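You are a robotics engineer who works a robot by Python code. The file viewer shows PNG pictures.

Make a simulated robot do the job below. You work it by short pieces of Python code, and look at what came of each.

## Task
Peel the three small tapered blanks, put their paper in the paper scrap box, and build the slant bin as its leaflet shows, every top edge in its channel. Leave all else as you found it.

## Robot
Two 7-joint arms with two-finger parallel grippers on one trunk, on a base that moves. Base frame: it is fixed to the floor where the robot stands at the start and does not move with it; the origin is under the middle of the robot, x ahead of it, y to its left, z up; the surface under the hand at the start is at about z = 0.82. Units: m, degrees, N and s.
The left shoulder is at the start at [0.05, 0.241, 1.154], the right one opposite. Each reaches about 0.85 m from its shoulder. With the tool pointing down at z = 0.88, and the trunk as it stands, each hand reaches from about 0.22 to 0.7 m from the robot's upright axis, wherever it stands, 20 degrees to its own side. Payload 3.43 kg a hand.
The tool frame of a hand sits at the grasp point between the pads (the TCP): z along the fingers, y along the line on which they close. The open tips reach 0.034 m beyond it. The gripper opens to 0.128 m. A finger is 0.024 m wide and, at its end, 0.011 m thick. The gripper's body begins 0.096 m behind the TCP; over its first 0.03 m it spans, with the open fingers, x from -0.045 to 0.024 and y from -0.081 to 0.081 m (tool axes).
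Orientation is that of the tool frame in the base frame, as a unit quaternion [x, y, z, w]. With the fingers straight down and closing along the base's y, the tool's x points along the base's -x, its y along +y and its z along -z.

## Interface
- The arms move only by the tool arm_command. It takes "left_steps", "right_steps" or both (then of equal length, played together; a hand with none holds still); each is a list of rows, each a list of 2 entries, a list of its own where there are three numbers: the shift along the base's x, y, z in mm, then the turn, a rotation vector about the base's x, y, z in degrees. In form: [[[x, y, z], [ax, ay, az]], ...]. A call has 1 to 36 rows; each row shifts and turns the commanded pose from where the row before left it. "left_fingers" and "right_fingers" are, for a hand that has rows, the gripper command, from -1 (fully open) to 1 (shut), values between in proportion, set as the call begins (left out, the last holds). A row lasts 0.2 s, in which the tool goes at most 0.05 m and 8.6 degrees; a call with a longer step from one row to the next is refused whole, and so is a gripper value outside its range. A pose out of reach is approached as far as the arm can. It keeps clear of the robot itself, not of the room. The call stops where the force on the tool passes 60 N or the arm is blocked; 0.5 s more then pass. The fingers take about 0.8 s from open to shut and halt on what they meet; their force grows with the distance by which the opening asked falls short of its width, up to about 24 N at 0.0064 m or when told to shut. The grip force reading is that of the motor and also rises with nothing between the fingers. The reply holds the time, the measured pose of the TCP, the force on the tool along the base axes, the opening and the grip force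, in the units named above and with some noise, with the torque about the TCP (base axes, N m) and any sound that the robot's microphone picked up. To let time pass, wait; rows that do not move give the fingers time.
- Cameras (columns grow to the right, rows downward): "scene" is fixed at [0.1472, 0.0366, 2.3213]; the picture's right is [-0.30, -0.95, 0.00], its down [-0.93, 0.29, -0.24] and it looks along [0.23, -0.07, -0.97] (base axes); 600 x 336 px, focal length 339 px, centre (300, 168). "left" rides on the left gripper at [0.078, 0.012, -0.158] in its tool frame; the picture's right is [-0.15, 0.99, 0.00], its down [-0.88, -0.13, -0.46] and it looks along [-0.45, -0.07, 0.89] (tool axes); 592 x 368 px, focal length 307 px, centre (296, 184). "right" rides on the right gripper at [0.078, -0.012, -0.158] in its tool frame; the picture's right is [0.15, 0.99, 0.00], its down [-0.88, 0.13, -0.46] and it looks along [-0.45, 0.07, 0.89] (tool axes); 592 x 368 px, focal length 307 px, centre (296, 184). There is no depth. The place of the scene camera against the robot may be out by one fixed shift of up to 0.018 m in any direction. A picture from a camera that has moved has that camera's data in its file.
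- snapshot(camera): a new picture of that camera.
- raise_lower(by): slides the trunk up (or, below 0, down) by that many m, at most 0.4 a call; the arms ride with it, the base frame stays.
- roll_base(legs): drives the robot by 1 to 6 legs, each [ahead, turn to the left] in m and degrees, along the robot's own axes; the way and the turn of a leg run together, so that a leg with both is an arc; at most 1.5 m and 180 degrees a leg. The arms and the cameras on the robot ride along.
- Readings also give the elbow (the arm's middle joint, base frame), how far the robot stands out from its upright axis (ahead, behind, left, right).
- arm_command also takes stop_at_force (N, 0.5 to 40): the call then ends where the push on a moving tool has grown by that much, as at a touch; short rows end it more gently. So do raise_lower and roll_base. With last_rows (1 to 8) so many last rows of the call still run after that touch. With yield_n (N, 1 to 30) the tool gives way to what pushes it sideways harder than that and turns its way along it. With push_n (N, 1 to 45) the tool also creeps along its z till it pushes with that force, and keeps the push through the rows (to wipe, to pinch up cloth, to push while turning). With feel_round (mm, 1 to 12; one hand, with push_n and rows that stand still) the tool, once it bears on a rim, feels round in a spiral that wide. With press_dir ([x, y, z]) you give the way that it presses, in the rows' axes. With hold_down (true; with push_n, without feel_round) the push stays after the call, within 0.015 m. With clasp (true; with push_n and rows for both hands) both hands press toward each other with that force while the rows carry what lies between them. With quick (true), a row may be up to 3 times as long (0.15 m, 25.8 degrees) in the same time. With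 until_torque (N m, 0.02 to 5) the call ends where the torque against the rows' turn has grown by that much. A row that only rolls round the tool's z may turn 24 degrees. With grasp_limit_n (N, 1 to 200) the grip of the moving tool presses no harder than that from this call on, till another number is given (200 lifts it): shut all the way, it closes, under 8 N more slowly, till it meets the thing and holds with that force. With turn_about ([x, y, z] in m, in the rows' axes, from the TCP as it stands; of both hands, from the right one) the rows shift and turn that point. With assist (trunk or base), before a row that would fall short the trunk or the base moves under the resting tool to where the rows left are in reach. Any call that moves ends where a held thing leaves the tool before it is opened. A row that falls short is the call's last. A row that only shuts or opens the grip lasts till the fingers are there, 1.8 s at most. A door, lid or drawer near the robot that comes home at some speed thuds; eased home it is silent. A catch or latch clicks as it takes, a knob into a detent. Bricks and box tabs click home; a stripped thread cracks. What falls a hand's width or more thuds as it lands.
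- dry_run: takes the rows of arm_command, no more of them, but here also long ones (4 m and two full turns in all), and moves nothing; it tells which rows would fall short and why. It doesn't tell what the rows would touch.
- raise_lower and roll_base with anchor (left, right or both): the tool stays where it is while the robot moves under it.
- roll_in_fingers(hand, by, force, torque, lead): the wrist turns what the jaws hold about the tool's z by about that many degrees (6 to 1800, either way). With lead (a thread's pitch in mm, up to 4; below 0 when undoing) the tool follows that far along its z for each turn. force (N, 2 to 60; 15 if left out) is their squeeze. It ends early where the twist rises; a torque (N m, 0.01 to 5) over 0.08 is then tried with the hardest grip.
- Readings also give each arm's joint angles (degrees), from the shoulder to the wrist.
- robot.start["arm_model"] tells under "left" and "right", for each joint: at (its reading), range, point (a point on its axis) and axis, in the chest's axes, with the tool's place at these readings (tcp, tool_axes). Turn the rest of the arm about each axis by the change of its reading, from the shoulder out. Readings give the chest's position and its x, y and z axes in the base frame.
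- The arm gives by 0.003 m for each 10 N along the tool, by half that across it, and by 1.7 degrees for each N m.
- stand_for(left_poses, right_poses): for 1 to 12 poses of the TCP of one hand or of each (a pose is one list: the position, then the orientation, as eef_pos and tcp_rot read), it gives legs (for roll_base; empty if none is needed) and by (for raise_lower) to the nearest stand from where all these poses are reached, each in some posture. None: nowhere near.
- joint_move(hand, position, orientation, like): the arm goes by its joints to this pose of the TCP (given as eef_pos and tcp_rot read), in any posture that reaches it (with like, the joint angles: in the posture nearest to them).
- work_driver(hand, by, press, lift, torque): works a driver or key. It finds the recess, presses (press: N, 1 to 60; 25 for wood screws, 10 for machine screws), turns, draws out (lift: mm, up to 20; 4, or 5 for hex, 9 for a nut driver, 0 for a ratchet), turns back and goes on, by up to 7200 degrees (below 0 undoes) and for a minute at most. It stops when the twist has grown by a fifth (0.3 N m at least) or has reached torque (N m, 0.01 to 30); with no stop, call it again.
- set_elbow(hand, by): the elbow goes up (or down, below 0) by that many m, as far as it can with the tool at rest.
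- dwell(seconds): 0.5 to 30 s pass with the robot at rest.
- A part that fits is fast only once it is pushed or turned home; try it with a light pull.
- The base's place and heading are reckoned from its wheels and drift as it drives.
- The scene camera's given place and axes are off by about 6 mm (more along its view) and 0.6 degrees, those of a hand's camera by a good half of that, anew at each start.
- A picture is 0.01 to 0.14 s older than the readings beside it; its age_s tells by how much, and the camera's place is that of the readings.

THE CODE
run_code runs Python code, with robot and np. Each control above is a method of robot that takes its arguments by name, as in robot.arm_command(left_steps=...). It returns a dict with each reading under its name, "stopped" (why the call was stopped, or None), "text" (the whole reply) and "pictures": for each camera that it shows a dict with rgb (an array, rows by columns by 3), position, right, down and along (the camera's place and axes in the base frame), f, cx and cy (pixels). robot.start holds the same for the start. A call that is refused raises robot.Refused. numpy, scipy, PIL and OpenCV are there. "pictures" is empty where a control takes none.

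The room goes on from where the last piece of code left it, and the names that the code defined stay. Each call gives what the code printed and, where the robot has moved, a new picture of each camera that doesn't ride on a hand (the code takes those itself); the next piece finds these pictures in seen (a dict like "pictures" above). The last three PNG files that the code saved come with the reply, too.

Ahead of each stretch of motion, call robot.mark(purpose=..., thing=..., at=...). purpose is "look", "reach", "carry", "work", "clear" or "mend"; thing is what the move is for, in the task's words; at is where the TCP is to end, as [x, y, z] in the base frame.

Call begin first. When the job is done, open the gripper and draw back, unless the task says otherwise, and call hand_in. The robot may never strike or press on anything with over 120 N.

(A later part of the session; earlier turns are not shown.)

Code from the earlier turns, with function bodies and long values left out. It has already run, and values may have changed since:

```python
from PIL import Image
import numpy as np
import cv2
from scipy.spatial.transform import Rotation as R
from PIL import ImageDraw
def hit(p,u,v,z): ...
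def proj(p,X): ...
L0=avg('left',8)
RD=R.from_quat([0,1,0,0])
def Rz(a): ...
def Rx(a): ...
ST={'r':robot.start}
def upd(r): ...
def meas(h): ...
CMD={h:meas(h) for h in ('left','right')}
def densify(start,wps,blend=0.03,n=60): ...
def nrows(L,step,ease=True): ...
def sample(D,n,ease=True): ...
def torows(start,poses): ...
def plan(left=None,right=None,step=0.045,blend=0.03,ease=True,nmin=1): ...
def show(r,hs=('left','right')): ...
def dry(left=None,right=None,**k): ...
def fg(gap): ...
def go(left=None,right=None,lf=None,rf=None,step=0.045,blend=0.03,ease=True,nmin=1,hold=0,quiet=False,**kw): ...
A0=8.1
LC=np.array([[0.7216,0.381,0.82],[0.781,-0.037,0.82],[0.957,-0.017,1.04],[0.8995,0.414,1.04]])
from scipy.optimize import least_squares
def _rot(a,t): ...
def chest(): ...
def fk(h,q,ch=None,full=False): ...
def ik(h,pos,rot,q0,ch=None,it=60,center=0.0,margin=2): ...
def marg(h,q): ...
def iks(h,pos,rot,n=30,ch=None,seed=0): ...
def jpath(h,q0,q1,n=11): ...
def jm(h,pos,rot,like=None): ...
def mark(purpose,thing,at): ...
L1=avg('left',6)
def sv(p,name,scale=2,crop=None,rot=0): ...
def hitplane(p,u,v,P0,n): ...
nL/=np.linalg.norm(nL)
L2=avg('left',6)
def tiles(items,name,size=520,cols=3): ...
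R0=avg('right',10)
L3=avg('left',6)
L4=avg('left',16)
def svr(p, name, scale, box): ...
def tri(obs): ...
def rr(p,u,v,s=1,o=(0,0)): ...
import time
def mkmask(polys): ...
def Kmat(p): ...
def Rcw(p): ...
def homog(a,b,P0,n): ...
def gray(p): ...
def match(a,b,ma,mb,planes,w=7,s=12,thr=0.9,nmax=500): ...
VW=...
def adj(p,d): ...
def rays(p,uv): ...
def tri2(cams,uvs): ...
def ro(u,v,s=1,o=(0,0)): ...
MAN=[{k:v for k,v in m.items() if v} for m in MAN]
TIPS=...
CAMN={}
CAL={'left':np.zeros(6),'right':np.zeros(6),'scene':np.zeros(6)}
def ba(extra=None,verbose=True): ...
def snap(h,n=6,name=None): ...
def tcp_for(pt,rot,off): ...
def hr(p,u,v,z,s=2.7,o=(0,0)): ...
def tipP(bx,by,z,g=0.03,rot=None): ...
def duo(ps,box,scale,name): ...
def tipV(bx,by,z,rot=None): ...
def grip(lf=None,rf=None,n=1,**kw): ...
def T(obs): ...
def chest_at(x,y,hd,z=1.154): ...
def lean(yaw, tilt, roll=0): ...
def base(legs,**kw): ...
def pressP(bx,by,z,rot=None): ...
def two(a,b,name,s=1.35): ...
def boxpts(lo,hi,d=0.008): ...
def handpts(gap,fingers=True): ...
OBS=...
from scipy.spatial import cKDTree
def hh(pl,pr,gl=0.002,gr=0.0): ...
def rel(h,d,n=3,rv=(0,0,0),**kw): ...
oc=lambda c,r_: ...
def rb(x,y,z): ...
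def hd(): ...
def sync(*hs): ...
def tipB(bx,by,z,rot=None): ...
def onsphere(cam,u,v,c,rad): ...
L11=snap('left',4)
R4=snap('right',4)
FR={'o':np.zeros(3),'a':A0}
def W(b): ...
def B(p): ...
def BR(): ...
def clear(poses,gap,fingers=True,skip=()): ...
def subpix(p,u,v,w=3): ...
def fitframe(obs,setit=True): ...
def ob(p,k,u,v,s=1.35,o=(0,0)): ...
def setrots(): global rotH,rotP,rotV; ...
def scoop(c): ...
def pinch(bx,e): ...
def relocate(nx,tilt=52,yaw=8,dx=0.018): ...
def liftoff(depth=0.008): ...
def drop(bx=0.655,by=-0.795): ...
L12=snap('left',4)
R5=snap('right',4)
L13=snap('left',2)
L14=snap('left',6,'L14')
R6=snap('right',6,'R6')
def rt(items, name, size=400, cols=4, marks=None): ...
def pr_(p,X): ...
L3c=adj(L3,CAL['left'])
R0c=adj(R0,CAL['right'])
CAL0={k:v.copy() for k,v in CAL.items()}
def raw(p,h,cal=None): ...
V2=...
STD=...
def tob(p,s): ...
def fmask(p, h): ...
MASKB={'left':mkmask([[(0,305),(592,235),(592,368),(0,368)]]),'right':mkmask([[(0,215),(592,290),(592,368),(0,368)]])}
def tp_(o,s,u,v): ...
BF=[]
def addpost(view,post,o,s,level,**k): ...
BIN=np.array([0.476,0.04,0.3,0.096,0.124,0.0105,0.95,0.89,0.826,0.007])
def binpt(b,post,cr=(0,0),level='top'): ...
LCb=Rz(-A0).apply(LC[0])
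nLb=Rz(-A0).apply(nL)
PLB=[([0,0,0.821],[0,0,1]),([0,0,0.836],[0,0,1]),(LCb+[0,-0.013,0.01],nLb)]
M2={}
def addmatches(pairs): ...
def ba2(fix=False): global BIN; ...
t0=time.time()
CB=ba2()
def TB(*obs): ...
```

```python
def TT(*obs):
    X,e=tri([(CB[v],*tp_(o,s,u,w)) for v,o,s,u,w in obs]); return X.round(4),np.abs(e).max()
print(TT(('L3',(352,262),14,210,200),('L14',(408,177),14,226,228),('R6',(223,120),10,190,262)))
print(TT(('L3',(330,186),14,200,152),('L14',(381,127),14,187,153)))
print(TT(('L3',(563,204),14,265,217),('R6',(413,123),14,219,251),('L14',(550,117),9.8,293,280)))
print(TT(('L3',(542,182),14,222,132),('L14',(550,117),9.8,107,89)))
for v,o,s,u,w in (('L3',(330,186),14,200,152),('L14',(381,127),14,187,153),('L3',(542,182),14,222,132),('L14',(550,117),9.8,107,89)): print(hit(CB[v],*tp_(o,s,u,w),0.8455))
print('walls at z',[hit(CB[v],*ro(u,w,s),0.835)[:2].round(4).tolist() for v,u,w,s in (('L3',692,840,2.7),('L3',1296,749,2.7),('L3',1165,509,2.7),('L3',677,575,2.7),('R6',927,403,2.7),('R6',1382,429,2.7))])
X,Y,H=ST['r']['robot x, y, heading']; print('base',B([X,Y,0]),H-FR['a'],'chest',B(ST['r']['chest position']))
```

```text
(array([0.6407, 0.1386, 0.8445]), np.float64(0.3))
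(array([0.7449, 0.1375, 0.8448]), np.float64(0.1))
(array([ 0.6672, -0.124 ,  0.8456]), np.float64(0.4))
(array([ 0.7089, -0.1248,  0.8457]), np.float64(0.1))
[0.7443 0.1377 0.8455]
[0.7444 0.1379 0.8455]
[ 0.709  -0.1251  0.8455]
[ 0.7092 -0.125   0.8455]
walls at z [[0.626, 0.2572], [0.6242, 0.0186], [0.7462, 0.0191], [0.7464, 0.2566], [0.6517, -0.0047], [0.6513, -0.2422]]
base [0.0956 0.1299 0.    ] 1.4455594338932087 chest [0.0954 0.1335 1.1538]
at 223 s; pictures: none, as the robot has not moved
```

```python
def Pm_(a,b): return (a[0]+a[1].apply(b[0]),a[1]*b[1])
def Pinv(a): return (-a[1].inv().apply(a[0]),a[1].inv())
def PW(a): return (W(a[0]),BR()*a[1])
def PB(a): return (B(a[0]),BR().inv()*a[1])
def axes(x,y,z): return R.from_matrix(np.array([x,y,z],float).T)
def shift(a,d): return (a[0]+np.array(d,float),a[1])
def back(a,d): return (a[0]-a[1].apply([0,0,d]),a[1])
def track(h,start,wps,q0,ch=None):
    D=densify(start,wps,0.03); n=max(2,int(D[2][-1]/0.02)); q=np.array(q0,float); worst=(999,None); emax=0
    for p,r in sample(D,n,False):
        q,e,pts=ik(h,p,r,q,ch,12,center=0.3); emax=max(emax,e)
        if marg(h,q)<worst[0]: worst=(marg(h,q),q.round(0))
    print(h,'err %.4f'%emax,'margin %.0f'%worst[0],worst[1],'end',q.round(0),'elbow',B(pts[3]).round(2)); return q
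RLY=axes([0,1,0],[-1,0,0],[0,0,1])      # wall lying: u, w (to top), n (rail side)
BW0=(np.array([0.746,0.1378,0.8343]),Rz(-0.3)*RLY)
gL=(np.array([0.695,0.1380,0.8358])-lean(-0.5,12).apply([0.012,0,0.034]),lean(-0.5,12))   # bench frame
GL=Pm_(Pinv(BW0),gL)                     # hand in the wall's frame
def recv(u,wtip,sx=-1): return (np.array([u,wtip+0.034,0]),axes([sx,0,0],np.cross([0,-1,0],[sx,0,0]),[0,-1,0]))
GR=recv(0.036,0.088)
def at_center(rot,c,cw): return (np.array(c,float)-rot.apply(cw),rot)
HO=at_center(Rx(-50)*Rz(90)*RLY,[0.53,0.16,1.035],[0,0.06,0])
BWF=(binpt(BIN,'BL')/2+binpt(BIN,'BR')/2,Rz(BIN[2])*axes([0,-1,0],[0,0,1],[-1,0,0])); BWF[0][2]=BIN[8]
hl,hr_=PW(Pm_(HO,GL)),PW(Pm_(HO,GR))
print('hands',hh(hl,hr_,0.011,0.03),hh(hl,hr_,0.035,0.002))
sync()
wl1=[PW(shift(back(gL,0.02),[0,0.02,0.09])),PW(back(gL,0.025)),PW(gL)]
wl2=[PW(shift(gL,[0,0,0.05])),PW(shift(gL,[-0.01,0.01,0.16])),PW(Pm_(at_center(Rx(-20)*Rz(50)*RLY,[0.60,0.165,1.03],[0,0.06,0]),GL)),hl]
q=track('left',CMD['left'],wl1,ST['r']['left_joint angles']); q=track('left',wl1[-1],wl2,q)
pre=back(hr_,0.075)
wr1=[(W([0.46,-0.03,1.09]),BR()*Rx(15)*Rz(-90)*RD),pre]
q=track('right',CMD['right'],wr1,ST['r']['right_joint angles']); q=track('right',pre,[hr_],q)
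hov=PW(Pm_(shift(BWF,[0,0,0.14]),GR))
q=track('right',hr_,[hov],q); q=track('right',hov,[PW(Pm_(BWF,GR))],q)
print(B(pre[0]),B(hr_[0]),B(hov[0]))
dry(left=wl1+wl2); dry(right=wr1+[hr_,hov,PW(Pm_(BWF,GR))])
```

```text
hands 0.03 0.034
left err 0.0000 margin 23 [ 87.  -0. -96.  52.  82. -76.  53.] end [ 87.  -0. -96.  52.  82. -76.  53.] elbow [0.45 0.36 1.14]
left err 0.0000 margin 23 [ 88.  -0. -94.  53.  82. -78.  53.] end [ 96.  46. -82. 106. 116. -67. 148.] elbow [0.37 0.59 1.18]
right err 0.0000 margin 24 [114.  31. -93. 110. -67.  91. -92.] end [112.  51. -85. 110. -51.  69.  63.] elbow [ 0.35 -0.33  1.23]
right err 0.0000 margin 31 [106.  45. -88. 113. -60.  60.  68.] end [106.  45. -88. 113. -60.  60.  68.] elbow [ 0.38 -0.31  1.22]
right err 0.0000 margin 19 [117.  31. -98.  88. -64.  96. -25.] end [ 119.   31. -100.   89.  -66.   96.  -31.] elbow [ 0.4  -0.24  1.28]
right err 0.0000 margin 22 [ 117.   31. -101.   91.  -67.   93.  -31.] end [ 105.   33. -105.   97.  -78.   82.  -27.] elbow [ 0.42 -0.25  1.22]
[0.494  0.0719 1.1399] [0.494  0.1201 1.0825] [0.5696 0.0004 1.087 ]
26 every row is in reach
34 every row is in reach
at 223 s; pictures: scene
```

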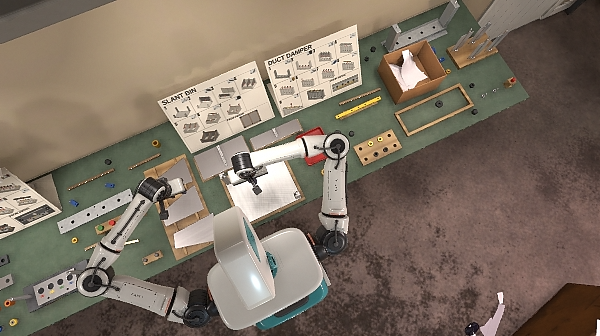

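```python
def platepts(L,H,rail=0.0105):
    return np.vstack([boxpts((-L/2,0,-0.001),(L/2,H,0.001),0.01),boxpts((-0.006,0,0),(0.006,H-0.015,rail),0.01)])
def partclear(poses,G,pts,other=None,og=0.03,skip=()):
    out={}
    for P_ in poses:
        pp=Pm_(P_,Pinv(G)); Xw=pp[0]+pp[1].apply(pts); X=B(Xw)
        for k,(lo,hi) in OBS.items():
            if k in skip: continue
            out[k]=min(out.get(k,9),round(float(np.linalg.norm(np.maximum(0,np.maximum(np.array(lo)-X,X-np.array(hi))),axis=1).min()),3))
        if other is not None: out['other']=min(out.get('other',9),round(float(cKDTree(other[0]+other[1].apply(handpts(og))).query(Xw)[0].min()),3))
    return {k:v for k,v in out.items() if v<0.04}
for k in ('BL','BR','FL','FR'):
    c=binpt(BIN,k,level='pin'); OBS['post'+k]=((c[0]-0.011,c[1]-0.011,0.82),(c[0]+0.011,c[1]+0.011,c[2]))
OBS['leaflet']=((0.80,-0.58,0.82),(0.95,0.27,0.87)); OBS['leaflet2']=((0.85,-0.58,0.87),(0.97,0.27,0.95))
pre=back(hr_,0.12); wr1=[(W([0.46,-0.04,1.10]),BR()*Rx(15)*Rz(-90)*RD),pre]
Pz,n=plan(wl1[:2],wr1); print([hh(a,b,0.035,0.03) for a,b in zip(Pz['left'],Pz['right'])],clear(Pz['left'],0.035),clear(Pz['right'],0.03))
D=sample(densify(wl1[-1],wl2),25,False); print(min(hh(a,pre,0.011,0.03) for a in D),clear(D,0.011),partclear(D,GL,platepts(0.238,0.126),pre))
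```

```text
[0.126, 0.127, 0.127, 0.128, 0.132, 0.138, 0.146, 0.155, 0.161, 0.16, 0.161, 0.161, 0.152, 0.145, 0.138, 0.131, 0.126, 0.124, 0.108, 0.096, 0.089, 0.087, 0.09, 0.09, 0.086] {} {}
0.048 {} {'postBL': 0.032}
at 223 s; pictures: none, as the robot has not moved
```

```python
mark('reach','back wall of the slant bin',PW(gL)[0])
go(wl1[:2],wr1,rf=fg(0.03)); 
def resync(*hs):
    for h in hs:
        p,r=meas(h); print(h,'cmd-meas mm',((CMD[h][0]-p)*1000).round(1),'deg',np.degrees((CMD[h][1]*r.inv()).as_rotvec()).round(2)); CMD[h]=(p,r)
resync('left','right')
La=snap('left',5,'L15')
def overlay(p,lines,name,scale=2.5,box=(0,0,592,368)):
    im=Image.fromarray(p['rgb'][::-1,::-1].copy()).crop(box); im=im.resize((int(im.width*scale),int(im.height*scale)),Image.BICUBIC); d=ImageDraw.Draw(im)
    for pl in lines:
        q=(pr_(p,np.atleast_2d(pl))-box[:2])*scale
        if len(q)==1: d.ellipse([q[0,0]-2,q[0,1]-2,q[0,0]+2,q[0,1]+2],outline=(255,0,0))
        else: d.line([tuple(a) for a in q],fill=(255,0,0))
    im.save(name)
def inpart(P_,pts): return P_[0]+P_[1].apply(pts)
def rect(L,H,n=0.0007): return [[-L/2,0,n],[L/2,0,n],[L/2,H,n],[-L/2,H,n],[-L/2,0,n]]
overlay(La,[inpart(PW(BW0),rect(0.238,0.12)),inpart(PW(BW0),[[0,0.001,0.0107],[0,0.105,0.0107]])],'a.png',2.7,(60,90,540,368))
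```

```text
t 229.1 stopped: None
left [0.6725, 0.2202, 0.8969] [-0.051, 0.993, 0.007, 0.104] F [-0.1, -0.1, 0.1] T [-0.01, -0.02, 0.01] gap 0.0343 gf 0.0 q [96.2, -1.1, -108.8, 54.5, 96.4, -71.4, 53.9]
right [0.4831, 0.1043, 1.1741] [0.939, 0.053, -0.02, -0.34] F [-0.2, 0.3, -0.1] T [-0.01, 0.0, -0.02] gap 0.03 gf 0.0 q [131.6, 52.2, -104.6, 106.1, -37.3, 68.6, 52.5]
left joints allow a turn about the tool's z of: [220.0, -120.0]
right joints allow a turn about the tool's z of: [140.0, -240.0]
left cmd-meas mm [-0.5  1.6 -0.9] deg [-0.18 -0.05  0.05]
right cmd-meas mm [0.4 0.5 0.3] deg [ 0.19 -0.07 -0.04]
at 229 s; pictures: scene, a.png
```

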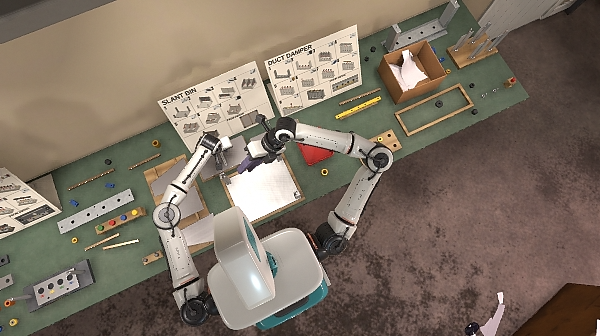

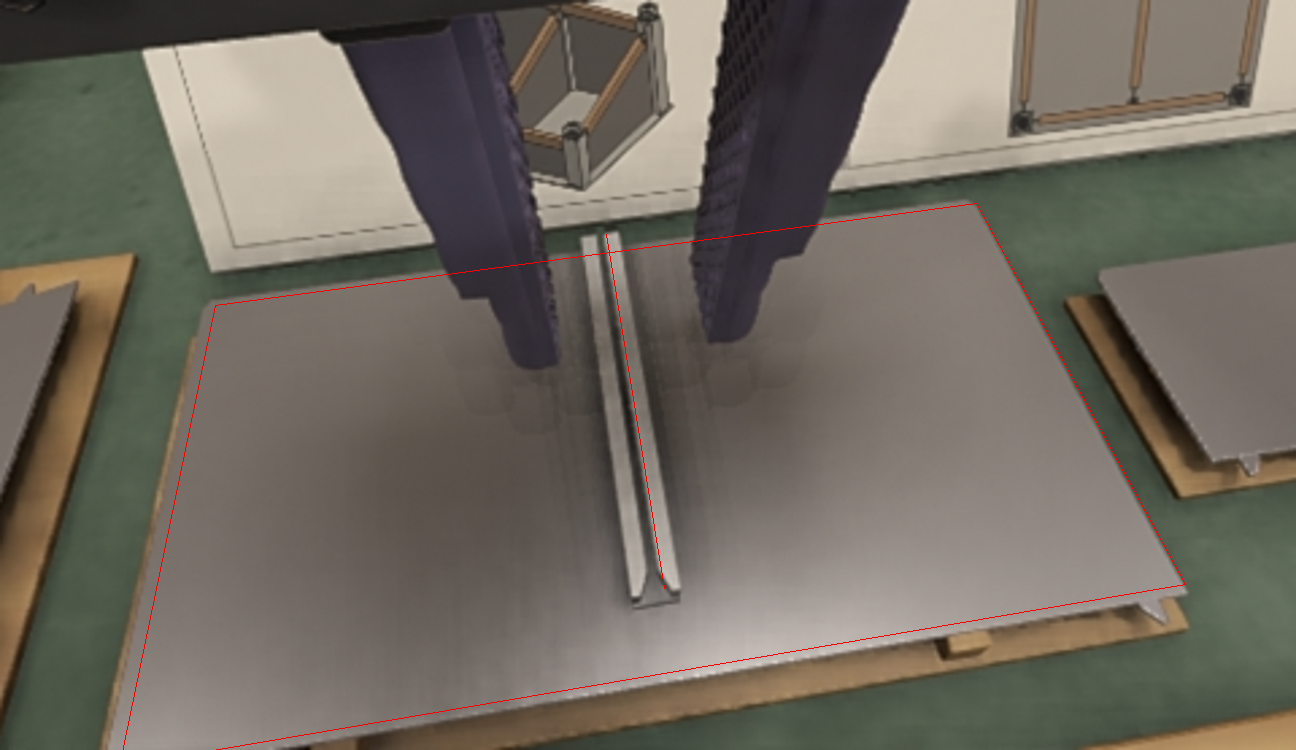

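```python
o=(60,90)
def Tn(uv,*obs):
    X,e=tri([(tob(La,STD[3]),*ro(*uv,2.7,o))]+[(CB[v],*ro(u,w,s)) for v,u,w,s in obs]); return X.round(4),e
print('fl',Tn((208,302),('L3',677,575,2.7),('L13',318,308,1.35),('R5',1285-799,364,1.35)))
print('fr',Tn((972,200),('L3',1165,509,2.7),('L14',1016,285,2.2),('L13',493,318,1.35)))
print('nr',Tn((1187,592),('L3',1296,749,2.7),('L14',1113,421,2.2)))
print('FW nl',Tn((1213,461),('L3',1315,675,2.7),('L14',1122,379,2.2),('R6',927,403,2.7)))
print('leaflet',Tn((212,272),('L3',666,550,2.7),('L14',684,328,2.2),('R5',1282-799,357,1.35)))
def pnp(cam,pts,uvs,sd=(0.003,0.004)):
    f=lambda x:np.concatenate([((proj(adj(cam,x),pts)-uvs)/0.5).ravel(),x[:3]/sd[0],x[3:]/sd[1]])
    s=least_squares(f,np.zeros(6),x_scale=0.001,loss='soft_l1'); c=adj(cam,s.x)
    print('shift mm',((c['position']-cam['position'])*1000).round(1),'rot',np.degrees(s.x[3:]).round(2),'rms',np.sqrt(np.mean((proj(c,pts)-uvs)**2)).round(2)); return c
Lb=tob(La,STD[3]); pts=[];uvs=[]
for a,b in (('L3','R5'),('L3','L14'),('L14','R5'),('L3','L13')):
    m=np.array(match(Lb,CB[a],fmask(Lb,'left'),fmask(CB[a],V2[a][0]),PLB,thr=0.85)); m2=np.array(match(Lb,CB[b],fmask(Lb,'left'),fmask(CB[b],V2[b][0]),PLB,thr=0.85))
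    if len(m)==0 or len(m2)==0: continue
    for r1 in m:
        j=np.where((m2[:,:2]==r1[:2]).all(1))[0]
        if len(j):
            X,e=tri([(CB[a],*r1[2:]),(CB[b],*m2[j[0],2:])])
            if np.abs(e).max()<0.5: pts.append(X); uvs.append(r1[:2])
print(len(pts)); c=pnp(Lb,np.array(pts),np.array(uvs))
```

```text
fl (array([0.7469, 0.2578, 0.8363]), [[-1.1, -0.4], [1.1, 0.8], [0.1, -0.6], [-0.5, -0.0]])
fr (array([0.7438, 0.0215, 0.8395]), [[-0.9, 0.5], [-0.2, 0.5], [-0.5, 0.9], [1.3, -1.0]])
nr (array([0.6252, 0.0171, 0.8311]), [[0.0, 1.1], [0.8, -0.3], [-0.6, -0.1]])
FW nl (array([ 0.6526, -0.0051,  0.8342]), [[-0.4, 0.1], [0.5, -0.5], [-0.1, 0.1], [-0.2, 0.2]])
leaflet (array([0.7663, 0.2631, 0.828 ]), [[-1.2, 0.1], [0.9, -0.4], [-0.6, 0.1], [0.4, 0.3]])
57
shift mm [-0.1 -2.  -1.6] rot [-0.12  0.   -0.02] rms 0.27
at 229 s; pictures: none, as the robot has not moved
```

```python
import inspect
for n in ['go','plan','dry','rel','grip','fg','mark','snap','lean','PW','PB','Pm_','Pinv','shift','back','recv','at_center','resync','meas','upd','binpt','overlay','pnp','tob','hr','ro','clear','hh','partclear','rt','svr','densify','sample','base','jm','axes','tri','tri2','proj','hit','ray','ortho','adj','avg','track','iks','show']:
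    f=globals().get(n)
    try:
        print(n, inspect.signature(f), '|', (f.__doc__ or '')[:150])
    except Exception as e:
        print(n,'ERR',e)
np.set_printoptions(precision=4,suppress=True)
for n in ['BW0','BWF','gL','GL','GR','HO','hl','hr_','pre','hov','wl1','wl2','RLY','FR','BIN','CMD']:
    v=globals().get(n)
    print(n, v if not isinstance(v,tuple) else [x if not hasattr(x,'as_quat') else x.as_matrix() for x in v])
```

```text
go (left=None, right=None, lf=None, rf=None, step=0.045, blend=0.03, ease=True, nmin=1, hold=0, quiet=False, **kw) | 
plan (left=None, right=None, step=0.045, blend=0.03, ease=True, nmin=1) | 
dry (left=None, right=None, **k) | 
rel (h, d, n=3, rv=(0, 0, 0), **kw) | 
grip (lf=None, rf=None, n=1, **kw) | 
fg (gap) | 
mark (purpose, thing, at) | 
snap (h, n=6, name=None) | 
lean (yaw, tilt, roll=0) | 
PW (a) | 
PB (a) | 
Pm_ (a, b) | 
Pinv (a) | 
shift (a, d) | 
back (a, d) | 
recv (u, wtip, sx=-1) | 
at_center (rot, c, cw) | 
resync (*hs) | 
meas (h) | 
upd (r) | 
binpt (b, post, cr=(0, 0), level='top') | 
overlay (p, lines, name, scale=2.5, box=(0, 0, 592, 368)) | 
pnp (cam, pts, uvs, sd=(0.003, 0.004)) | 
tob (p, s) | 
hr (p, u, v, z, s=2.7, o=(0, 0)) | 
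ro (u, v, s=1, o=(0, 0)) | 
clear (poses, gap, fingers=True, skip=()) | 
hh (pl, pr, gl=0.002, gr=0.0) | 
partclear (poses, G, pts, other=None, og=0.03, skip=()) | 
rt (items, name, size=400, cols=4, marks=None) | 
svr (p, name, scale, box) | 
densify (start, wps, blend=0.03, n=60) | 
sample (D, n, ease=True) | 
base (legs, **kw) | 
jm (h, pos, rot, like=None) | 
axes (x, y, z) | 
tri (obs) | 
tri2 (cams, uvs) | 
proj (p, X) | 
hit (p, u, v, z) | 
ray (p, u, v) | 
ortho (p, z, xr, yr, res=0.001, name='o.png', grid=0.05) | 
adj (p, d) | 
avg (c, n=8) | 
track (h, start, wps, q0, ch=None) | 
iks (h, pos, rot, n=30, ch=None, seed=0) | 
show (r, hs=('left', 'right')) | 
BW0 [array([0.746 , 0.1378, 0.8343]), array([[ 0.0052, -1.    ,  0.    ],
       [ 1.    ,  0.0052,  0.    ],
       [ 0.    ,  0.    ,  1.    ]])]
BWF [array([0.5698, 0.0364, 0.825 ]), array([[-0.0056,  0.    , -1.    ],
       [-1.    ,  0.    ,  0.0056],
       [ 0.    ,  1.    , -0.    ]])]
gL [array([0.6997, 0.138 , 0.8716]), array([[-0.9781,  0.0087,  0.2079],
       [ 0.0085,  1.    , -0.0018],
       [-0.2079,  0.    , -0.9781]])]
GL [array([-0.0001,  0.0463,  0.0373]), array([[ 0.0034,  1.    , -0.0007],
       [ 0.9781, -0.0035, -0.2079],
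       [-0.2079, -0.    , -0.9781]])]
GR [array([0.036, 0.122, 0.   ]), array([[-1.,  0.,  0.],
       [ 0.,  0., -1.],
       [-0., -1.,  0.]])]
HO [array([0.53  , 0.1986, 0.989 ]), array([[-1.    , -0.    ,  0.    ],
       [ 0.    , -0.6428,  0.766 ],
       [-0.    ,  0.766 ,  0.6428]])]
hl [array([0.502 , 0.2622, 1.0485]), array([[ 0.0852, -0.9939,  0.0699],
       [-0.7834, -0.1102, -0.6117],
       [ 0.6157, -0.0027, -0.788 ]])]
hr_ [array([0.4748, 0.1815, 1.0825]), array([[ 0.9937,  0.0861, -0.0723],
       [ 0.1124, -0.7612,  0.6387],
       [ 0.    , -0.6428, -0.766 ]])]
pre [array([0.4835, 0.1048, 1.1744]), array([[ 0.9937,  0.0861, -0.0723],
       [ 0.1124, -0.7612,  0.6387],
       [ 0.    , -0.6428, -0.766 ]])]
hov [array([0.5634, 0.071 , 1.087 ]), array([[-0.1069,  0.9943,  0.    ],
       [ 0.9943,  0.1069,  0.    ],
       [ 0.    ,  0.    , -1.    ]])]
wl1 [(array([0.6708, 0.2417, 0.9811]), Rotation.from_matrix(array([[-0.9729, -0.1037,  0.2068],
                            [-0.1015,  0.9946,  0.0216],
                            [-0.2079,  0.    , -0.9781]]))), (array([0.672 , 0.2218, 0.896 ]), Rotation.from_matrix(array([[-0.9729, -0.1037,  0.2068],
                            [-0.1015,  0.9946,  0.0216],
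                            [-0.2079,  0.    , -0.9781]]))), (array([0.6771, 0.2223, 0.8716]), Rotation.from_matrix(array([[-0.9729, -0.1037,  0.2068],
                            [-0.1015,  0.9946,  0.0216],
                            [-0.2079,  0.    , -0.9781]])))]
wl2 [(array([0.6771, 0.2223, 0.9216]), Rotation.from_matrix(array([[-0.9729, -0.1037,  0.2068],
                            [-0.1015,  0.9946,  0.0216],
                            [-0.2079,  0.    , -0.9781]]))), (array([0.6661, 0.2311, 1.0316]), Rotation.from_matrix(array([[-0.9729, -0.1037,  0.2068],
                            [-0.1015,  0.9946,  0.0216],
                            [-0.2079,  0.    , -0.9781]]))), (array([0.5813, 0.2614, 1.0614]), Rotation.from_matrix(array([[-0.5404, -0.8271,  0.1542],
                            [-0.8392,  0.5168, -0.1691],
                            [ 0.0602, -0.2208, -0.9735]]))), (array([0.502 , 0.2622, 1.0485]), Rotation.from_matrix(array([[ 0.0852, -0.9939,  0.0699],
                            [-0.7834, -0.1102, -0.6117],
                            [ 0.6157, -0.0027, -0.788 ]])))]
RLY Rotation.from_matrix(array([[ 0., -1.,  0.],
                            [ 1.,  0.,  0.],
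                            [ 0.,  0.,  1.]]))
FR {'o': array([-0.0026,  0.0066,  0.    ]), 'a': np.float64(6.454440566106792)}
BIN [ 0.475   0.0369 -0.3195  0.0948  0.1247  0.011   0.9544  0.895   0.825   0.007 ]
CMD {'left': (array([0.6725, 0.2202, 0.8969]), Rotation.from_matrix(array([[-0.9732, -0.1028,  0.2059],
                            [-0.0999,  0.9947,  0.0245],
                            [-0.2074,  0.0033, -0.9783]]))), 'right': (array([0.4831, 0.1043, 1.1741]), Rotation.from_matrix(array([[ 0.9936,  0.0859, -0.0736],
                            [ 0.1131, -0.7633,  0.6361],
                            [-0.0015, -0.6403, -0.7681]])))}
at 229 s; pictures: none, as the robot has not moved
```

```python
pl=snap('left',6,'L.png'); prr=snap('right',6,'R.png')
s=robot.snapshot(camera='scene')
from PIL import Image
Image.fromarray(s['pictures']['scene']['rgb']).resize((1500,840),Image.LANCZOS).save('S.png')
print(type(pl), pl.keys() if hasattr(pl,'keys') else '')
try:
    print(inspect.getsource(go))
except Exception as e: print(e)
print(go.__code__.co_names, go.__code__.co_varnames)
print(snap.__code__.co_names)
```

```text
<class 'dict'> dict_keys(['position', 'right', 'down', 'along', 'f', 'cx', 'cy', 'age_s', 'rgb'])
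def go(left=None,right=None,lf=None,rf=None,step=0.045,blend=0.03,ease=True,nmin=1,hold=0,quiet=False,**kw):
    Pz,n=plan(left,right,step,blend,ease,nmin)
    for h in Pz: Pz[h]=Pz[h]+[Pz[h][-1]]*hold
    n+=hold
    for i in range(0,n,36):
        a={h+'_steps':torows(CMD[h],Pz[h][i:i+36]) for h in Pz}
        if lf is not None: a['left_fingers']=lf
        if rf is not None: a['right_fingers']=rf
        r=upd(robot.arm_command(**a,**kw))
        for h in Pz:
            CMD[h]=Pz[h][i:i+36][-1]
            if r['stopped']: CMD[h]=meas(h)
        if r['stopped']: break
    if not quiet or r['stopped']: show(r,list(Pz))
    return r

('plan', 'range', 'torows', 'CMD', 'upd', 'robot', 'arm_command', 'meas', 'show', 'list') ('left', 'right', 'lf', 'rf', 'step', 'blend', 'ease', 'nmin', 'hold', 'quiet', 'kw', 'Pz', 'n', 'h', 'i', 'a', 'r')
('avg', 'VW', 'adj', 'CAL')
at 229 s; pictures: S.png
```

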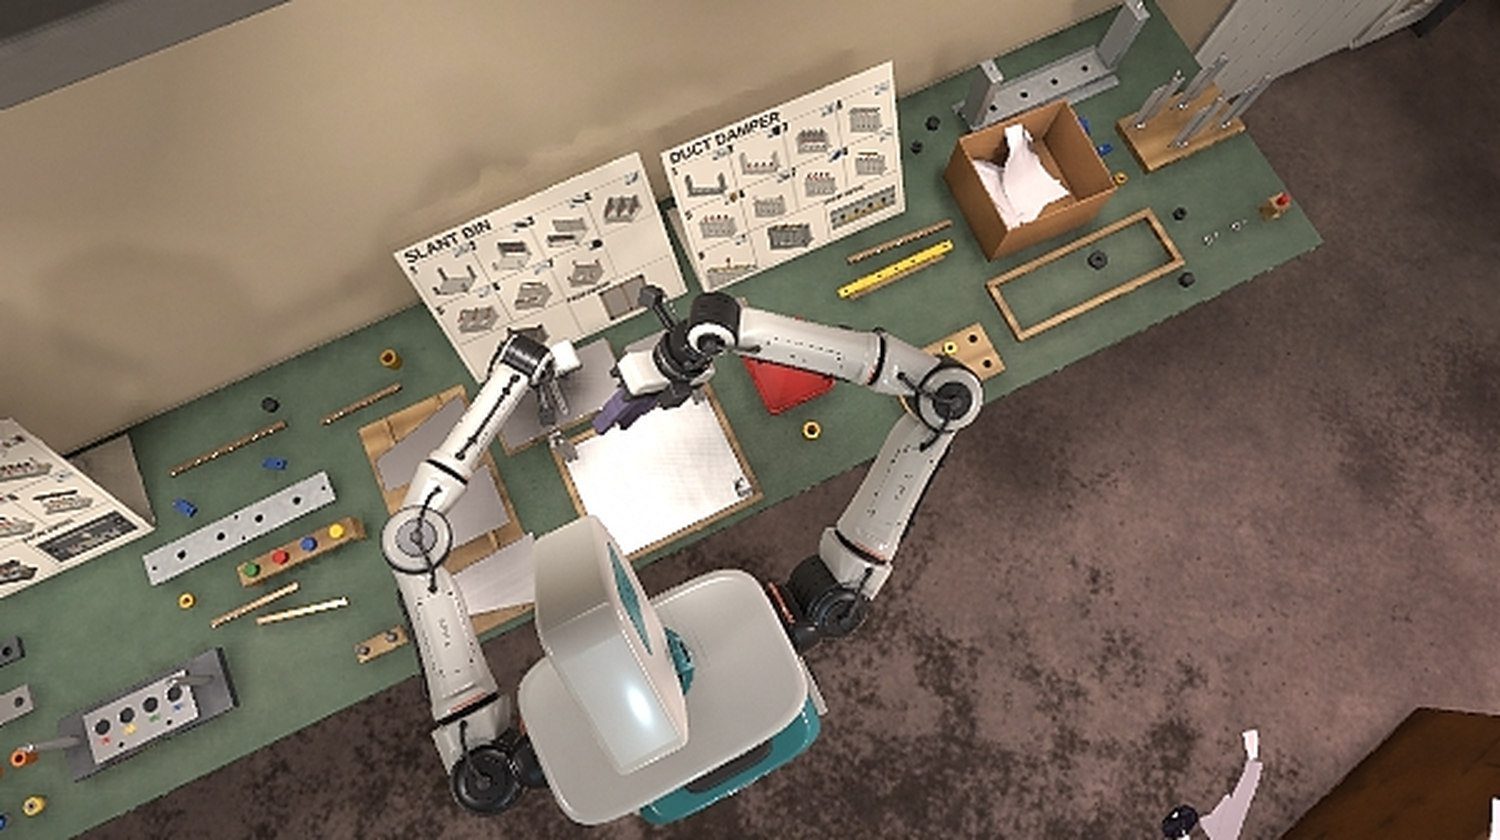

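```python
Image.fromarray(robot.start['pictures']['scene']['rgb']).resize((1500,840),Image.LANCZOS).save('S0.png')
```

```text
at 229 s; pictures: S0.png
```

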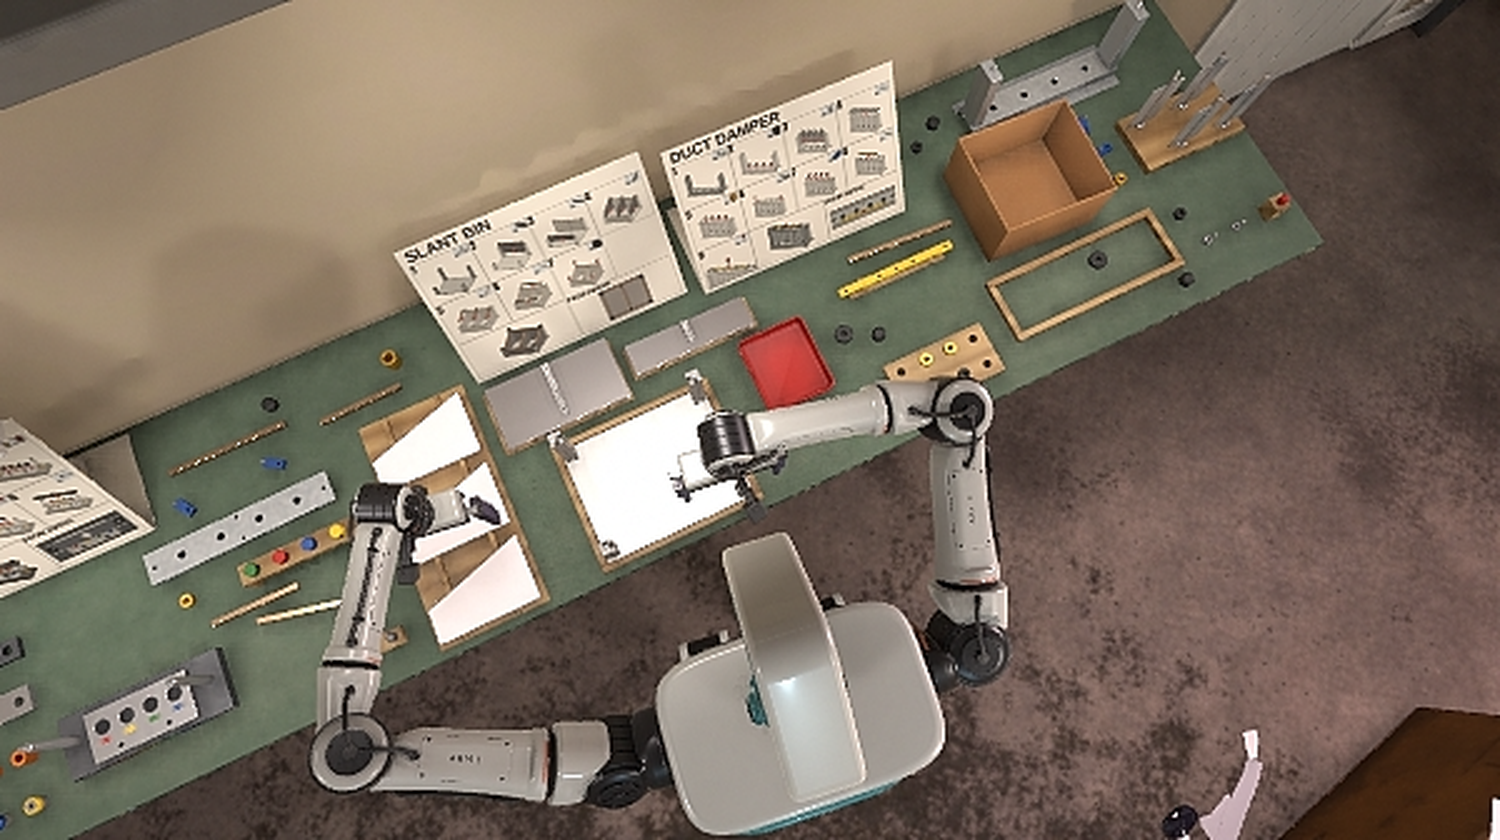

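```python
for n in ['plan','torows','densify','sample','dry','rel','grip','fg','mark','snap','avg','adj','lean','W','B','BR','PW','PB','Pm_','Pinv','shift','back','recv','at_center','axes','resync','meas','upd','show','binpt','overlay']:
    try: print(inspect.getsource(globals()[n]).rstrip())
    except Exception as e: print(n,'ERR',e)
print(OBS)
svr(pl,'L.png',2.5,(0,0,592,368)); svr(prr,'R.png',2.5,(0,0,592,368))
```

```text
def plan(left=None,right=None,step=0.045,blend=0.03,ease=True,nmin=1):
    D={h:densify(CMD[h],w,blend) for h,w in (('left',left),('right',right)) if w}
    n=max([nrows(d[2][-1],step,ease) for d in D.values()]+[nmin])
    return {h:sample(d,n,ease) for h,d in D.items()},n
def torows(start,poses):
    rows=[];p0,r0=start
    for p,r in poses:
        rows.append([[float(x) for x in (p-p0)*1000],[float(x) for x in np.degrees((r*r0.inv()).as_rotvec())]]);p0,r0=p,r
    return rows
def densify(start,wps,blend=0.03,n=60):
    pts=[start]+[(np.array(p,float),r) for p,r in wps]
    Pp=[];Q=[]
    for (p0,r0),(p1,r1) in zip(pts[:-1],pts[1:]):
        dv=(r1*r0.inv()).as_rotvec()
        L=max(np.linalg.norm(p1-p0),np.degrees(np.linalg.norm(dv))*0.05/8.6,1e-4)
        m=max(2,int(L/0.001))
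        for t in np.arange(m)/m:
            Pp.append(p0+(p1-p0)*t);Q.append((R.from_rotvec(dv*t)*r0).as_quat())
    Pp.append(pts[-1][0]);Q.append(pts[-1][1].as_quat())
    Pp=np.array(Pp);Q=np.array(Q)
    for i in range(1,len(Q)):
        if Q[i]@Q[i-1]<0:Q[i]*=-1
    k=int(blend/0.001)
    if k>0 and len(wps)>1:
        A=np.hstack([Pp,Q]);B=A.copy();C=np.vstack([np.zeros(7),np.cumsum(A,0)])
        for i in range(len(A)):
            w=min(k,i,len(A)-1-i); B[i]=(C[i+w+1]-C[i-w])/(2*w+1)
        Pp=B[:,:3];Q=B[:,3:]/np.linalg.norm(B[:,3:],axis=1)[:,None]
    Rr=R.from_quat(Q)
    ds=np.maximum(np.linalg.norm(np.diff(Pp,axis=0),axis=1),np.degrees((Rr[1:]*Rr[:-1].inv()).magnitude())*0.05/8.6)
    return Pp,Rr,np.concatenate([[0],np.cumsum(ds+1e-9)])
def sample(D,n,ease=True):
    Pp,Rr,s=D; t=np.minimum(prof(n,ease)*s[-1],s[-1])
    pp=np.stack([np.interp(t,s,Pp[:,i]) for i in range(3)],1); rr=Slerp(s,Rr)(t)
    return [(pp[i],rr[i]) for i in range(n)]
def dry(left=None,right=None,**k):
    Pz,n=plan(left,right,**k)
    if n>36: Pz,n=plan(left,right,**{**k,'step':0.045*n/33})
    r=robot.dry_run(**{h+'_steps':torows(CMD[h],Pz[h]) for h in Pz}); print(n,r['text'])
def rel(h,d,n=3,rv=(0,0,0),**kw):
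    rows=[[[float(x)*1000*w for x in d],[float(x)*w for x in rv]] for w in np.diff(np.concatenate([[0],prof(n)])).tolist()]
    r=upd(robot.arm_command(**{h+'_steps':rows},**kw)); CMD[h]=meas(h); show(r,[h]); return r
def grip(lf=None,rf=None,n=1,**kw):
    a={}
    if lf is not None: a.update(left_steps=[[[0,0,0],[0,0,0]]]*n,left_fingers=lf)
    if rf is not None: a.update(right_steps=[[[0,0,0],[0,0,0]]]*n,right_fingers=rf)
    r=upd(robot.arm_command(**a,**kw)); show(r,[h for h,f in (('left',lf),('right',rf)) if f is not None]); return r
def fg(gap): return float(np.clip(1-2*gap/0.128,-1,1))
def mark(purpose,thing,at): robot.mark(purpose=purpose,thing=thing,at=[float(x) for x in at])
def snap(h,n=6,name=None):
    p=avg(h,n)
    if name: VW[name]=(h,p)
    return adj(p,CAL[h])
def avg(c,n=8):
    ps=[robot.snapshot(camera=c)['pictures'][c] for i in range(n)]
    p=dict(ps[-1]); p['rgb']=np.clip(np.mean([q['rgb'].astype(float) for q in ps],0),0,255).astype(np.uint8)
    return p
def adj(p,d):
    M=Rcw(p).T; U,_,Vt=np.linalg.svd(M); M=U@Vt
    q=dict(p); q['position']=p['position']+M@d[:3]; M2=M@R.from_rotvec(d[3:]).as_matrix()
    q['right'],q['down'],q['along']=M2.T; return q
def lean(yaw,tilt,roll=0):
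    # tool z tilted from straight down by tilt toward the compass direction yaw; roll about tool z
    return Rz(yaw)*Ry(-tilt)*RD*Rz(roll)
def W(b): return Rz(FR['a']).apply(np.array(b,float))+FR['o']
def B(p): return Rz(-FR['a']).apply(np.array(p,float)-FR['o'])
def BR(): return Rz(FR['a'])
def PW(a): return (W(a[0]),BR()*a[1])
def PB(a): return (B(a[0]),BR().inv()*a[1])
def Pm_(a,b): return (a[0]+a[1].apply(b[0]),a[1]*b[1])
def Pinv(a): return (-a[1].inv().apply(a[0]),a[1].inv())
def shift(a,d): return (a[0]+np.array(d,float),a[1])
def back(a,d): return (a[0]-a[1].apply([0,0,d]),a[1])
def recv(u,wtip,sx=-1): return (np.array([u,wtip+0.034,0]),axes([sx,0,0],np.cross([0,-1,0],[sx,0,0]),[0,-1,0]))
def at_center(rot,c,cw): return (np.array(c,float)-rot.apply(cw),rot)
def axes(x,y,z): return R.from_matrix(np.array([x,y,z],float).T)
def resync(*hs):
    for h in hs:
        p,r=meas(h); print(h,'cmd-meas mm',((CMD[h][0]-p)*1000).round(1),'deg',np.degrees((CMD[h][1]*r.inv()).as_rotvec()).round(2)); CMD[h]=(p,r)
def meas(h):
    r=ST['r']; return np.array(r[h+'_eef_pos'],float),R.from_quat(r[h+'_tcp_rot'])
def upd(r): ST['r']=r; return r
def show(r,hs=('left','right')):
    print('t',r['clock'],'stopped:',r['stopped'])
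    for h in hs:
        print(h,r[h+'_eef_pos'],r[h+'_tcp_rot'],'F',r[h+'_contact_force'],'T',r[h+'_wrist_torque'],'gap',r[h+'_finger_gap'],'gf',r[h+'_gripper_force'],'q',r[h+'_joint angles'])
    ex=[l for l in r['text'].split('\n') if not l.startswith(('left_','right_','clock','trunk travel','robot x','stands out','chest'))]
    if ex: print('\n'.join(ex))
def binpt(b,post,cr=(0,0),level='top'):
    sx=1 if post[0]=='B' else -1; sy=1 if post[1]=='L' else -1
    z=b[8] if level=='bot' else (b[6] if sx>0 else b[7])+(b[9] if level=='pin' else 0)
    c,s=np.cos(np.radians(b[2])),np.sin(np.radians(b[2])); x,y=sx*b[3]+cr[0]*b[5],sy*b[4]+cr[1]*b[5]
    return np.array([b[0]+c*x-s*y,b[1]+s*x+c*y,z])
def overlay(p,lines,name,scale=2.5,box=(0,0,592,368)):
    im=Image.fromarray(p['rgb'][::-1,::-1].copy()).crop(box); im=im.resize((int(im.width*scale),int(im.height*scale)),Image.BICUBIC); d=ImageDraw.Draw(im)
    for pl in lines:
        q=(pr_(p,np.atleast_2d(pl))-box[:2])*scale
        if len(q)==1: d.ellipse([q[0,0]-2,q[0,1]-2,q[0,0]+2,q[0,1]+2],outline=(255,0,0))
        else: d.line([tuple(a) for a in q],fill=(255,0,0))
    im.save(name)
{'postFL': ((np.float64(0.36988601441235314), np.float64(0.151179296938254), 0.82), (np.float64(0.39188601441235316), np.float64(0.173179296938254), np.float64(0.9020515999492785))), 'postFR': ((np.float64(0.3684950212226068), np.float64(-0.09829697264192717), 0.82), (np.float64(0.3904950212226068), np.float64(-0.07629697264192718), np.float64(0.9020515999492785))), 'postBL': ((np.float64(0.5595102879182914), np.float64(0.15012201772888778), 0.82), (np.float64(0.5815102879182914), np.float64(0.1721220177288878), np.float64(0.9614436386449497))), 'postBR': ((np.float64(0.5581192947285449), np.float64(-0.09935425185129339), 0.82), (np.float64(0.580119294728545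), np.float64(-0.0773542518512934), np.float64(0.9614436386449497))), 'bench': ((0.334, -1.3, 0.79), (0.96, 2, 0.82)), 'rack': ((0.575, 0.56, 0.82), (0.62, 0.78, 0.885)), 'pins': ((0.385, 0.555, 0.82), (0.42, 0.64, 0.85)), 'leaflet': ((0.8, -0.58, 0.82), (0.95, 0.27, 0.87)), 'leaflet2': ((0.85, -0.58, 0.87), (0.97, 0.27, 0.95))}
at 229 s; pictures: L.png, R.png
```

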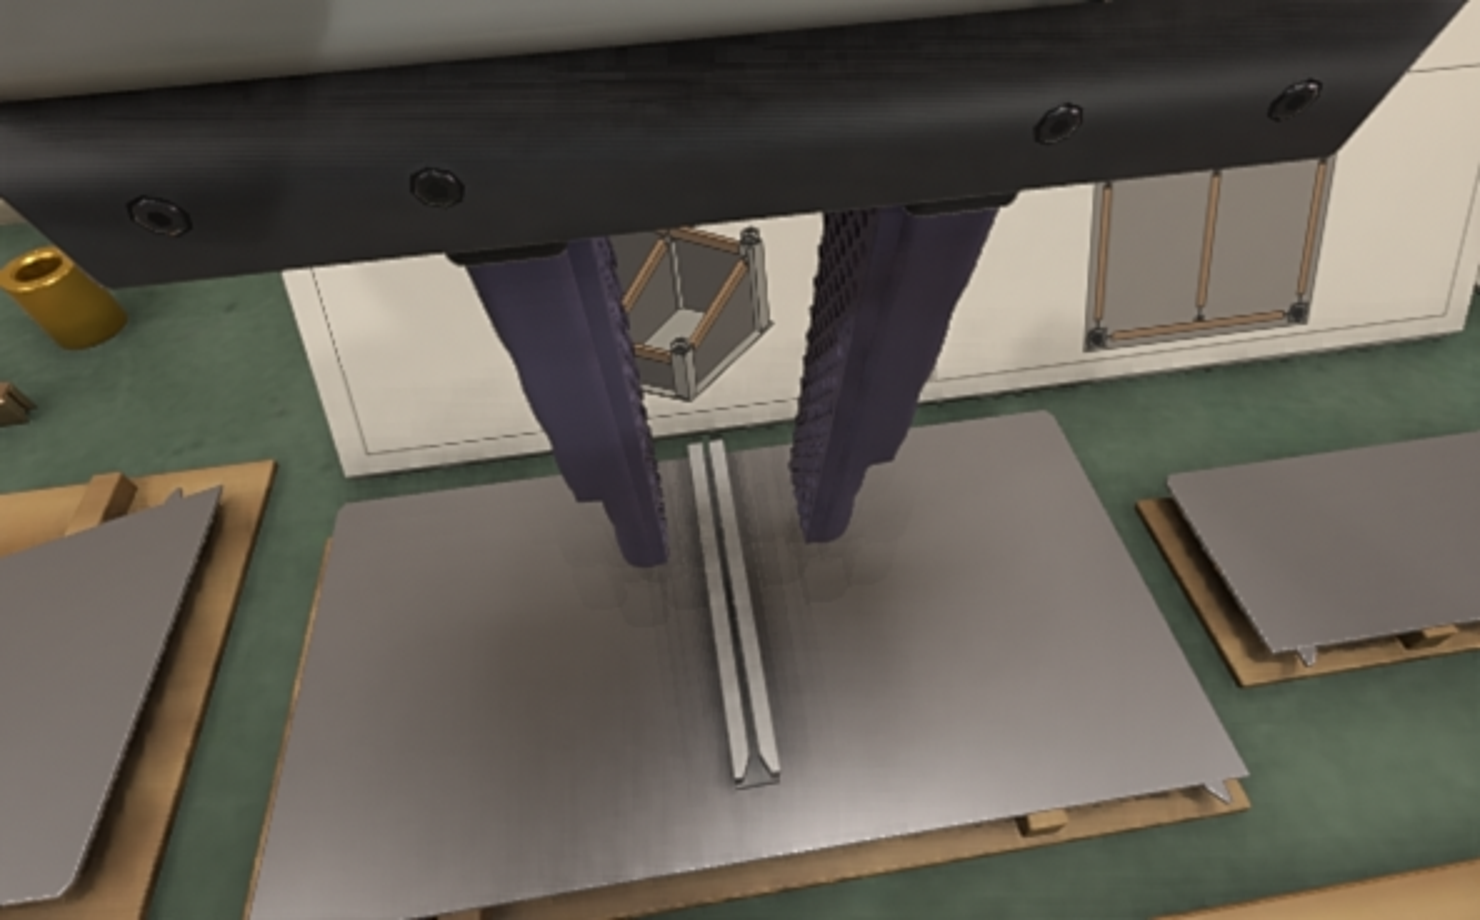

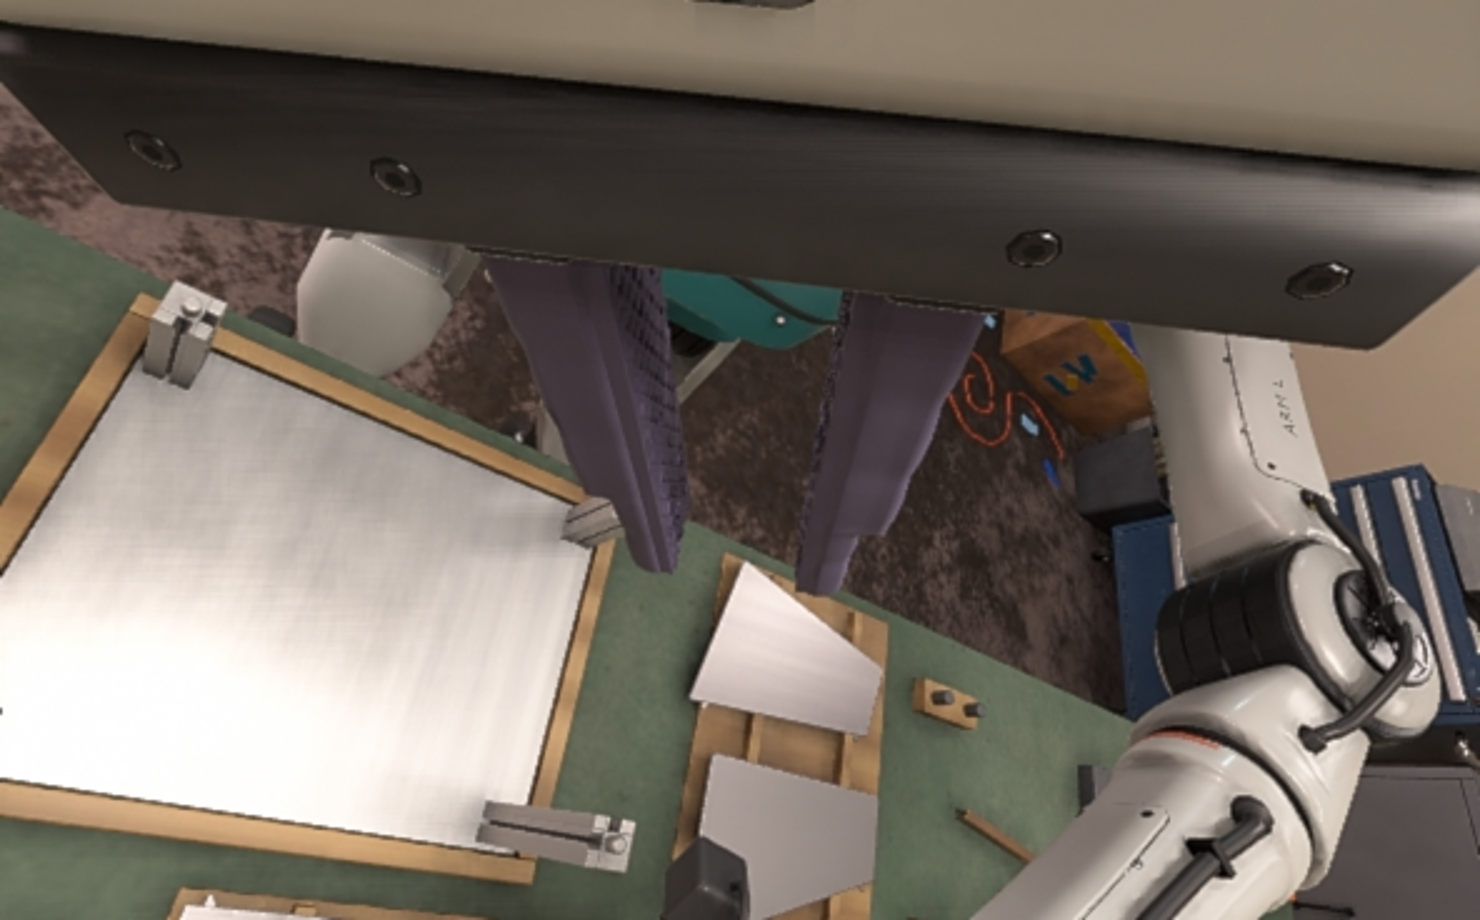

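```python
tg=PW(shift(gL,[0,0.0015,0.0005]))
mark('reach','back wall',tg[0])
r=go(left=[tg],step=0.008,stop_at_force=3)
print(B(meas('left')[0]), B(tg[0]))
pl=snap('left',4); svr(pl,'L.png',2.5,(0,0,592,368))
```

```text
t 230.6 stopped: None
left [0.6772, 0.2243, 0.8711] [-0.051, 0.993, 0.007, 0.103] F [0.5, 0.0, 0.5] T [0.0, -0.01, 0.01] gap 0.0343 gf 0.1 q [93.1, -1.8, -109.2, 51.8, 95.0, -69.6, 52.5]
left joints allow a turn about the tool's z of: [220.0, -120.0]
[0.6999 0.1399 0.8711] [0.6997 0.1395 0.8721]
at 231 s; pictures: scene, L.png
```

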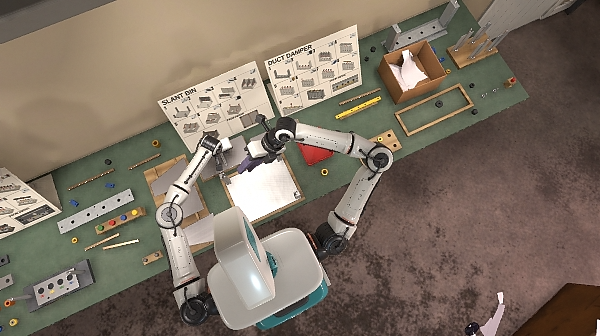

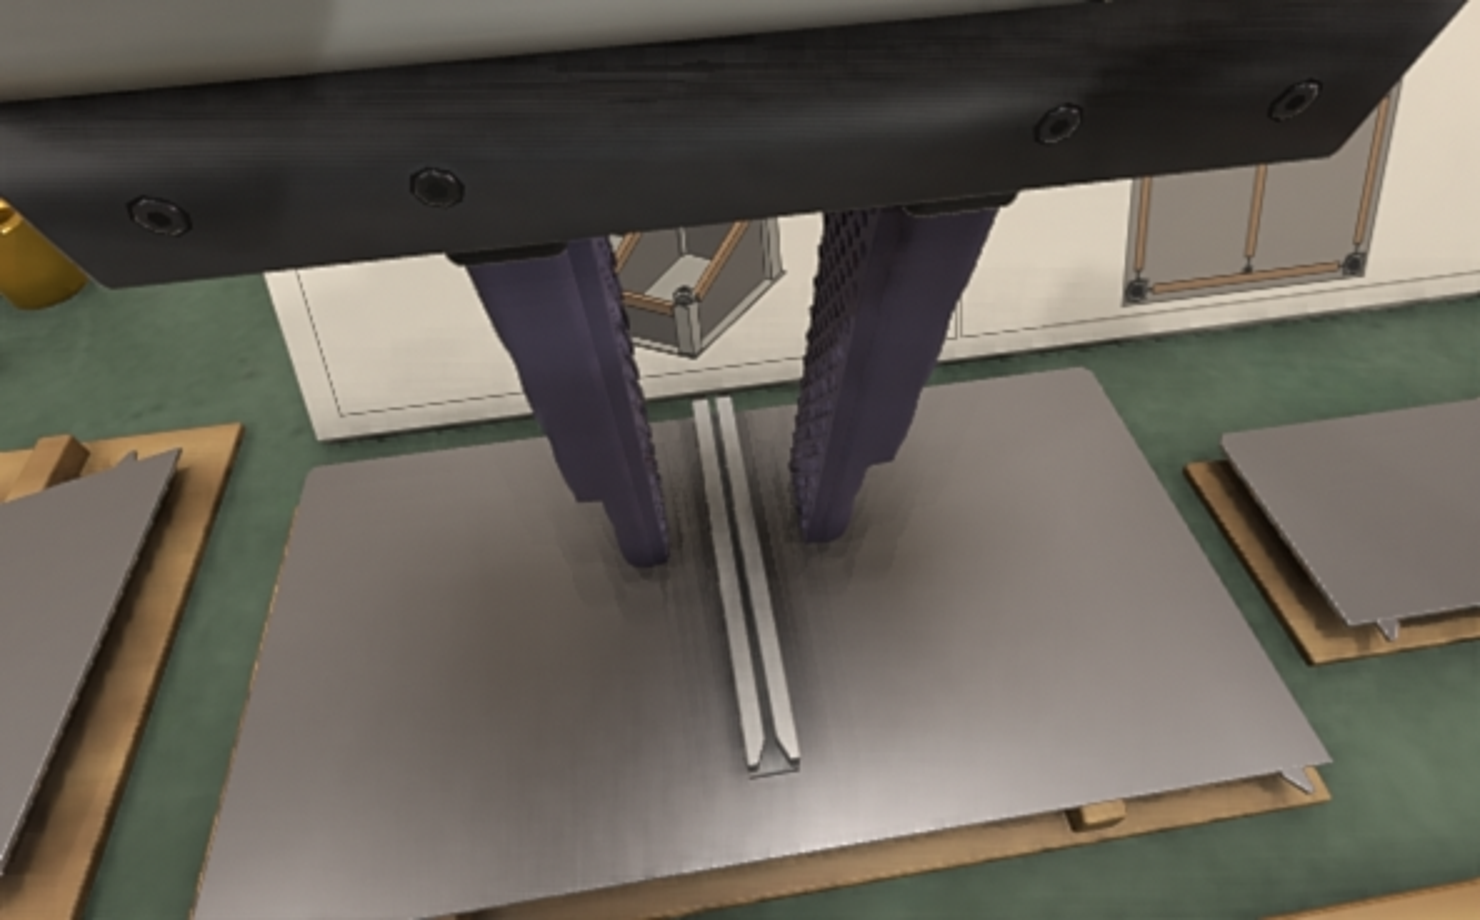

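```python
r=grip(lf=1,n=1)
pl=snap('left',4); svr(pl,'L.png',2.5,(0,0,592,368))
```

```text
t 231.3 stopped: None
left [0.6769, 0.2247, 0.871] [-0.052, 0.993, 0.004, 0.107] F [-0.6, -0.7, -0.1] T [-0.01, -0.01, 0.06] gap 0.0111 gf 24.0 q [93.3, -1.3, -109.4, 52.9, 94.6, -69.0, 53.4]
left joints allow a turn about the tool's z of: [220.0, -120.0]
at 231 s; pictures: scene, L.png
```

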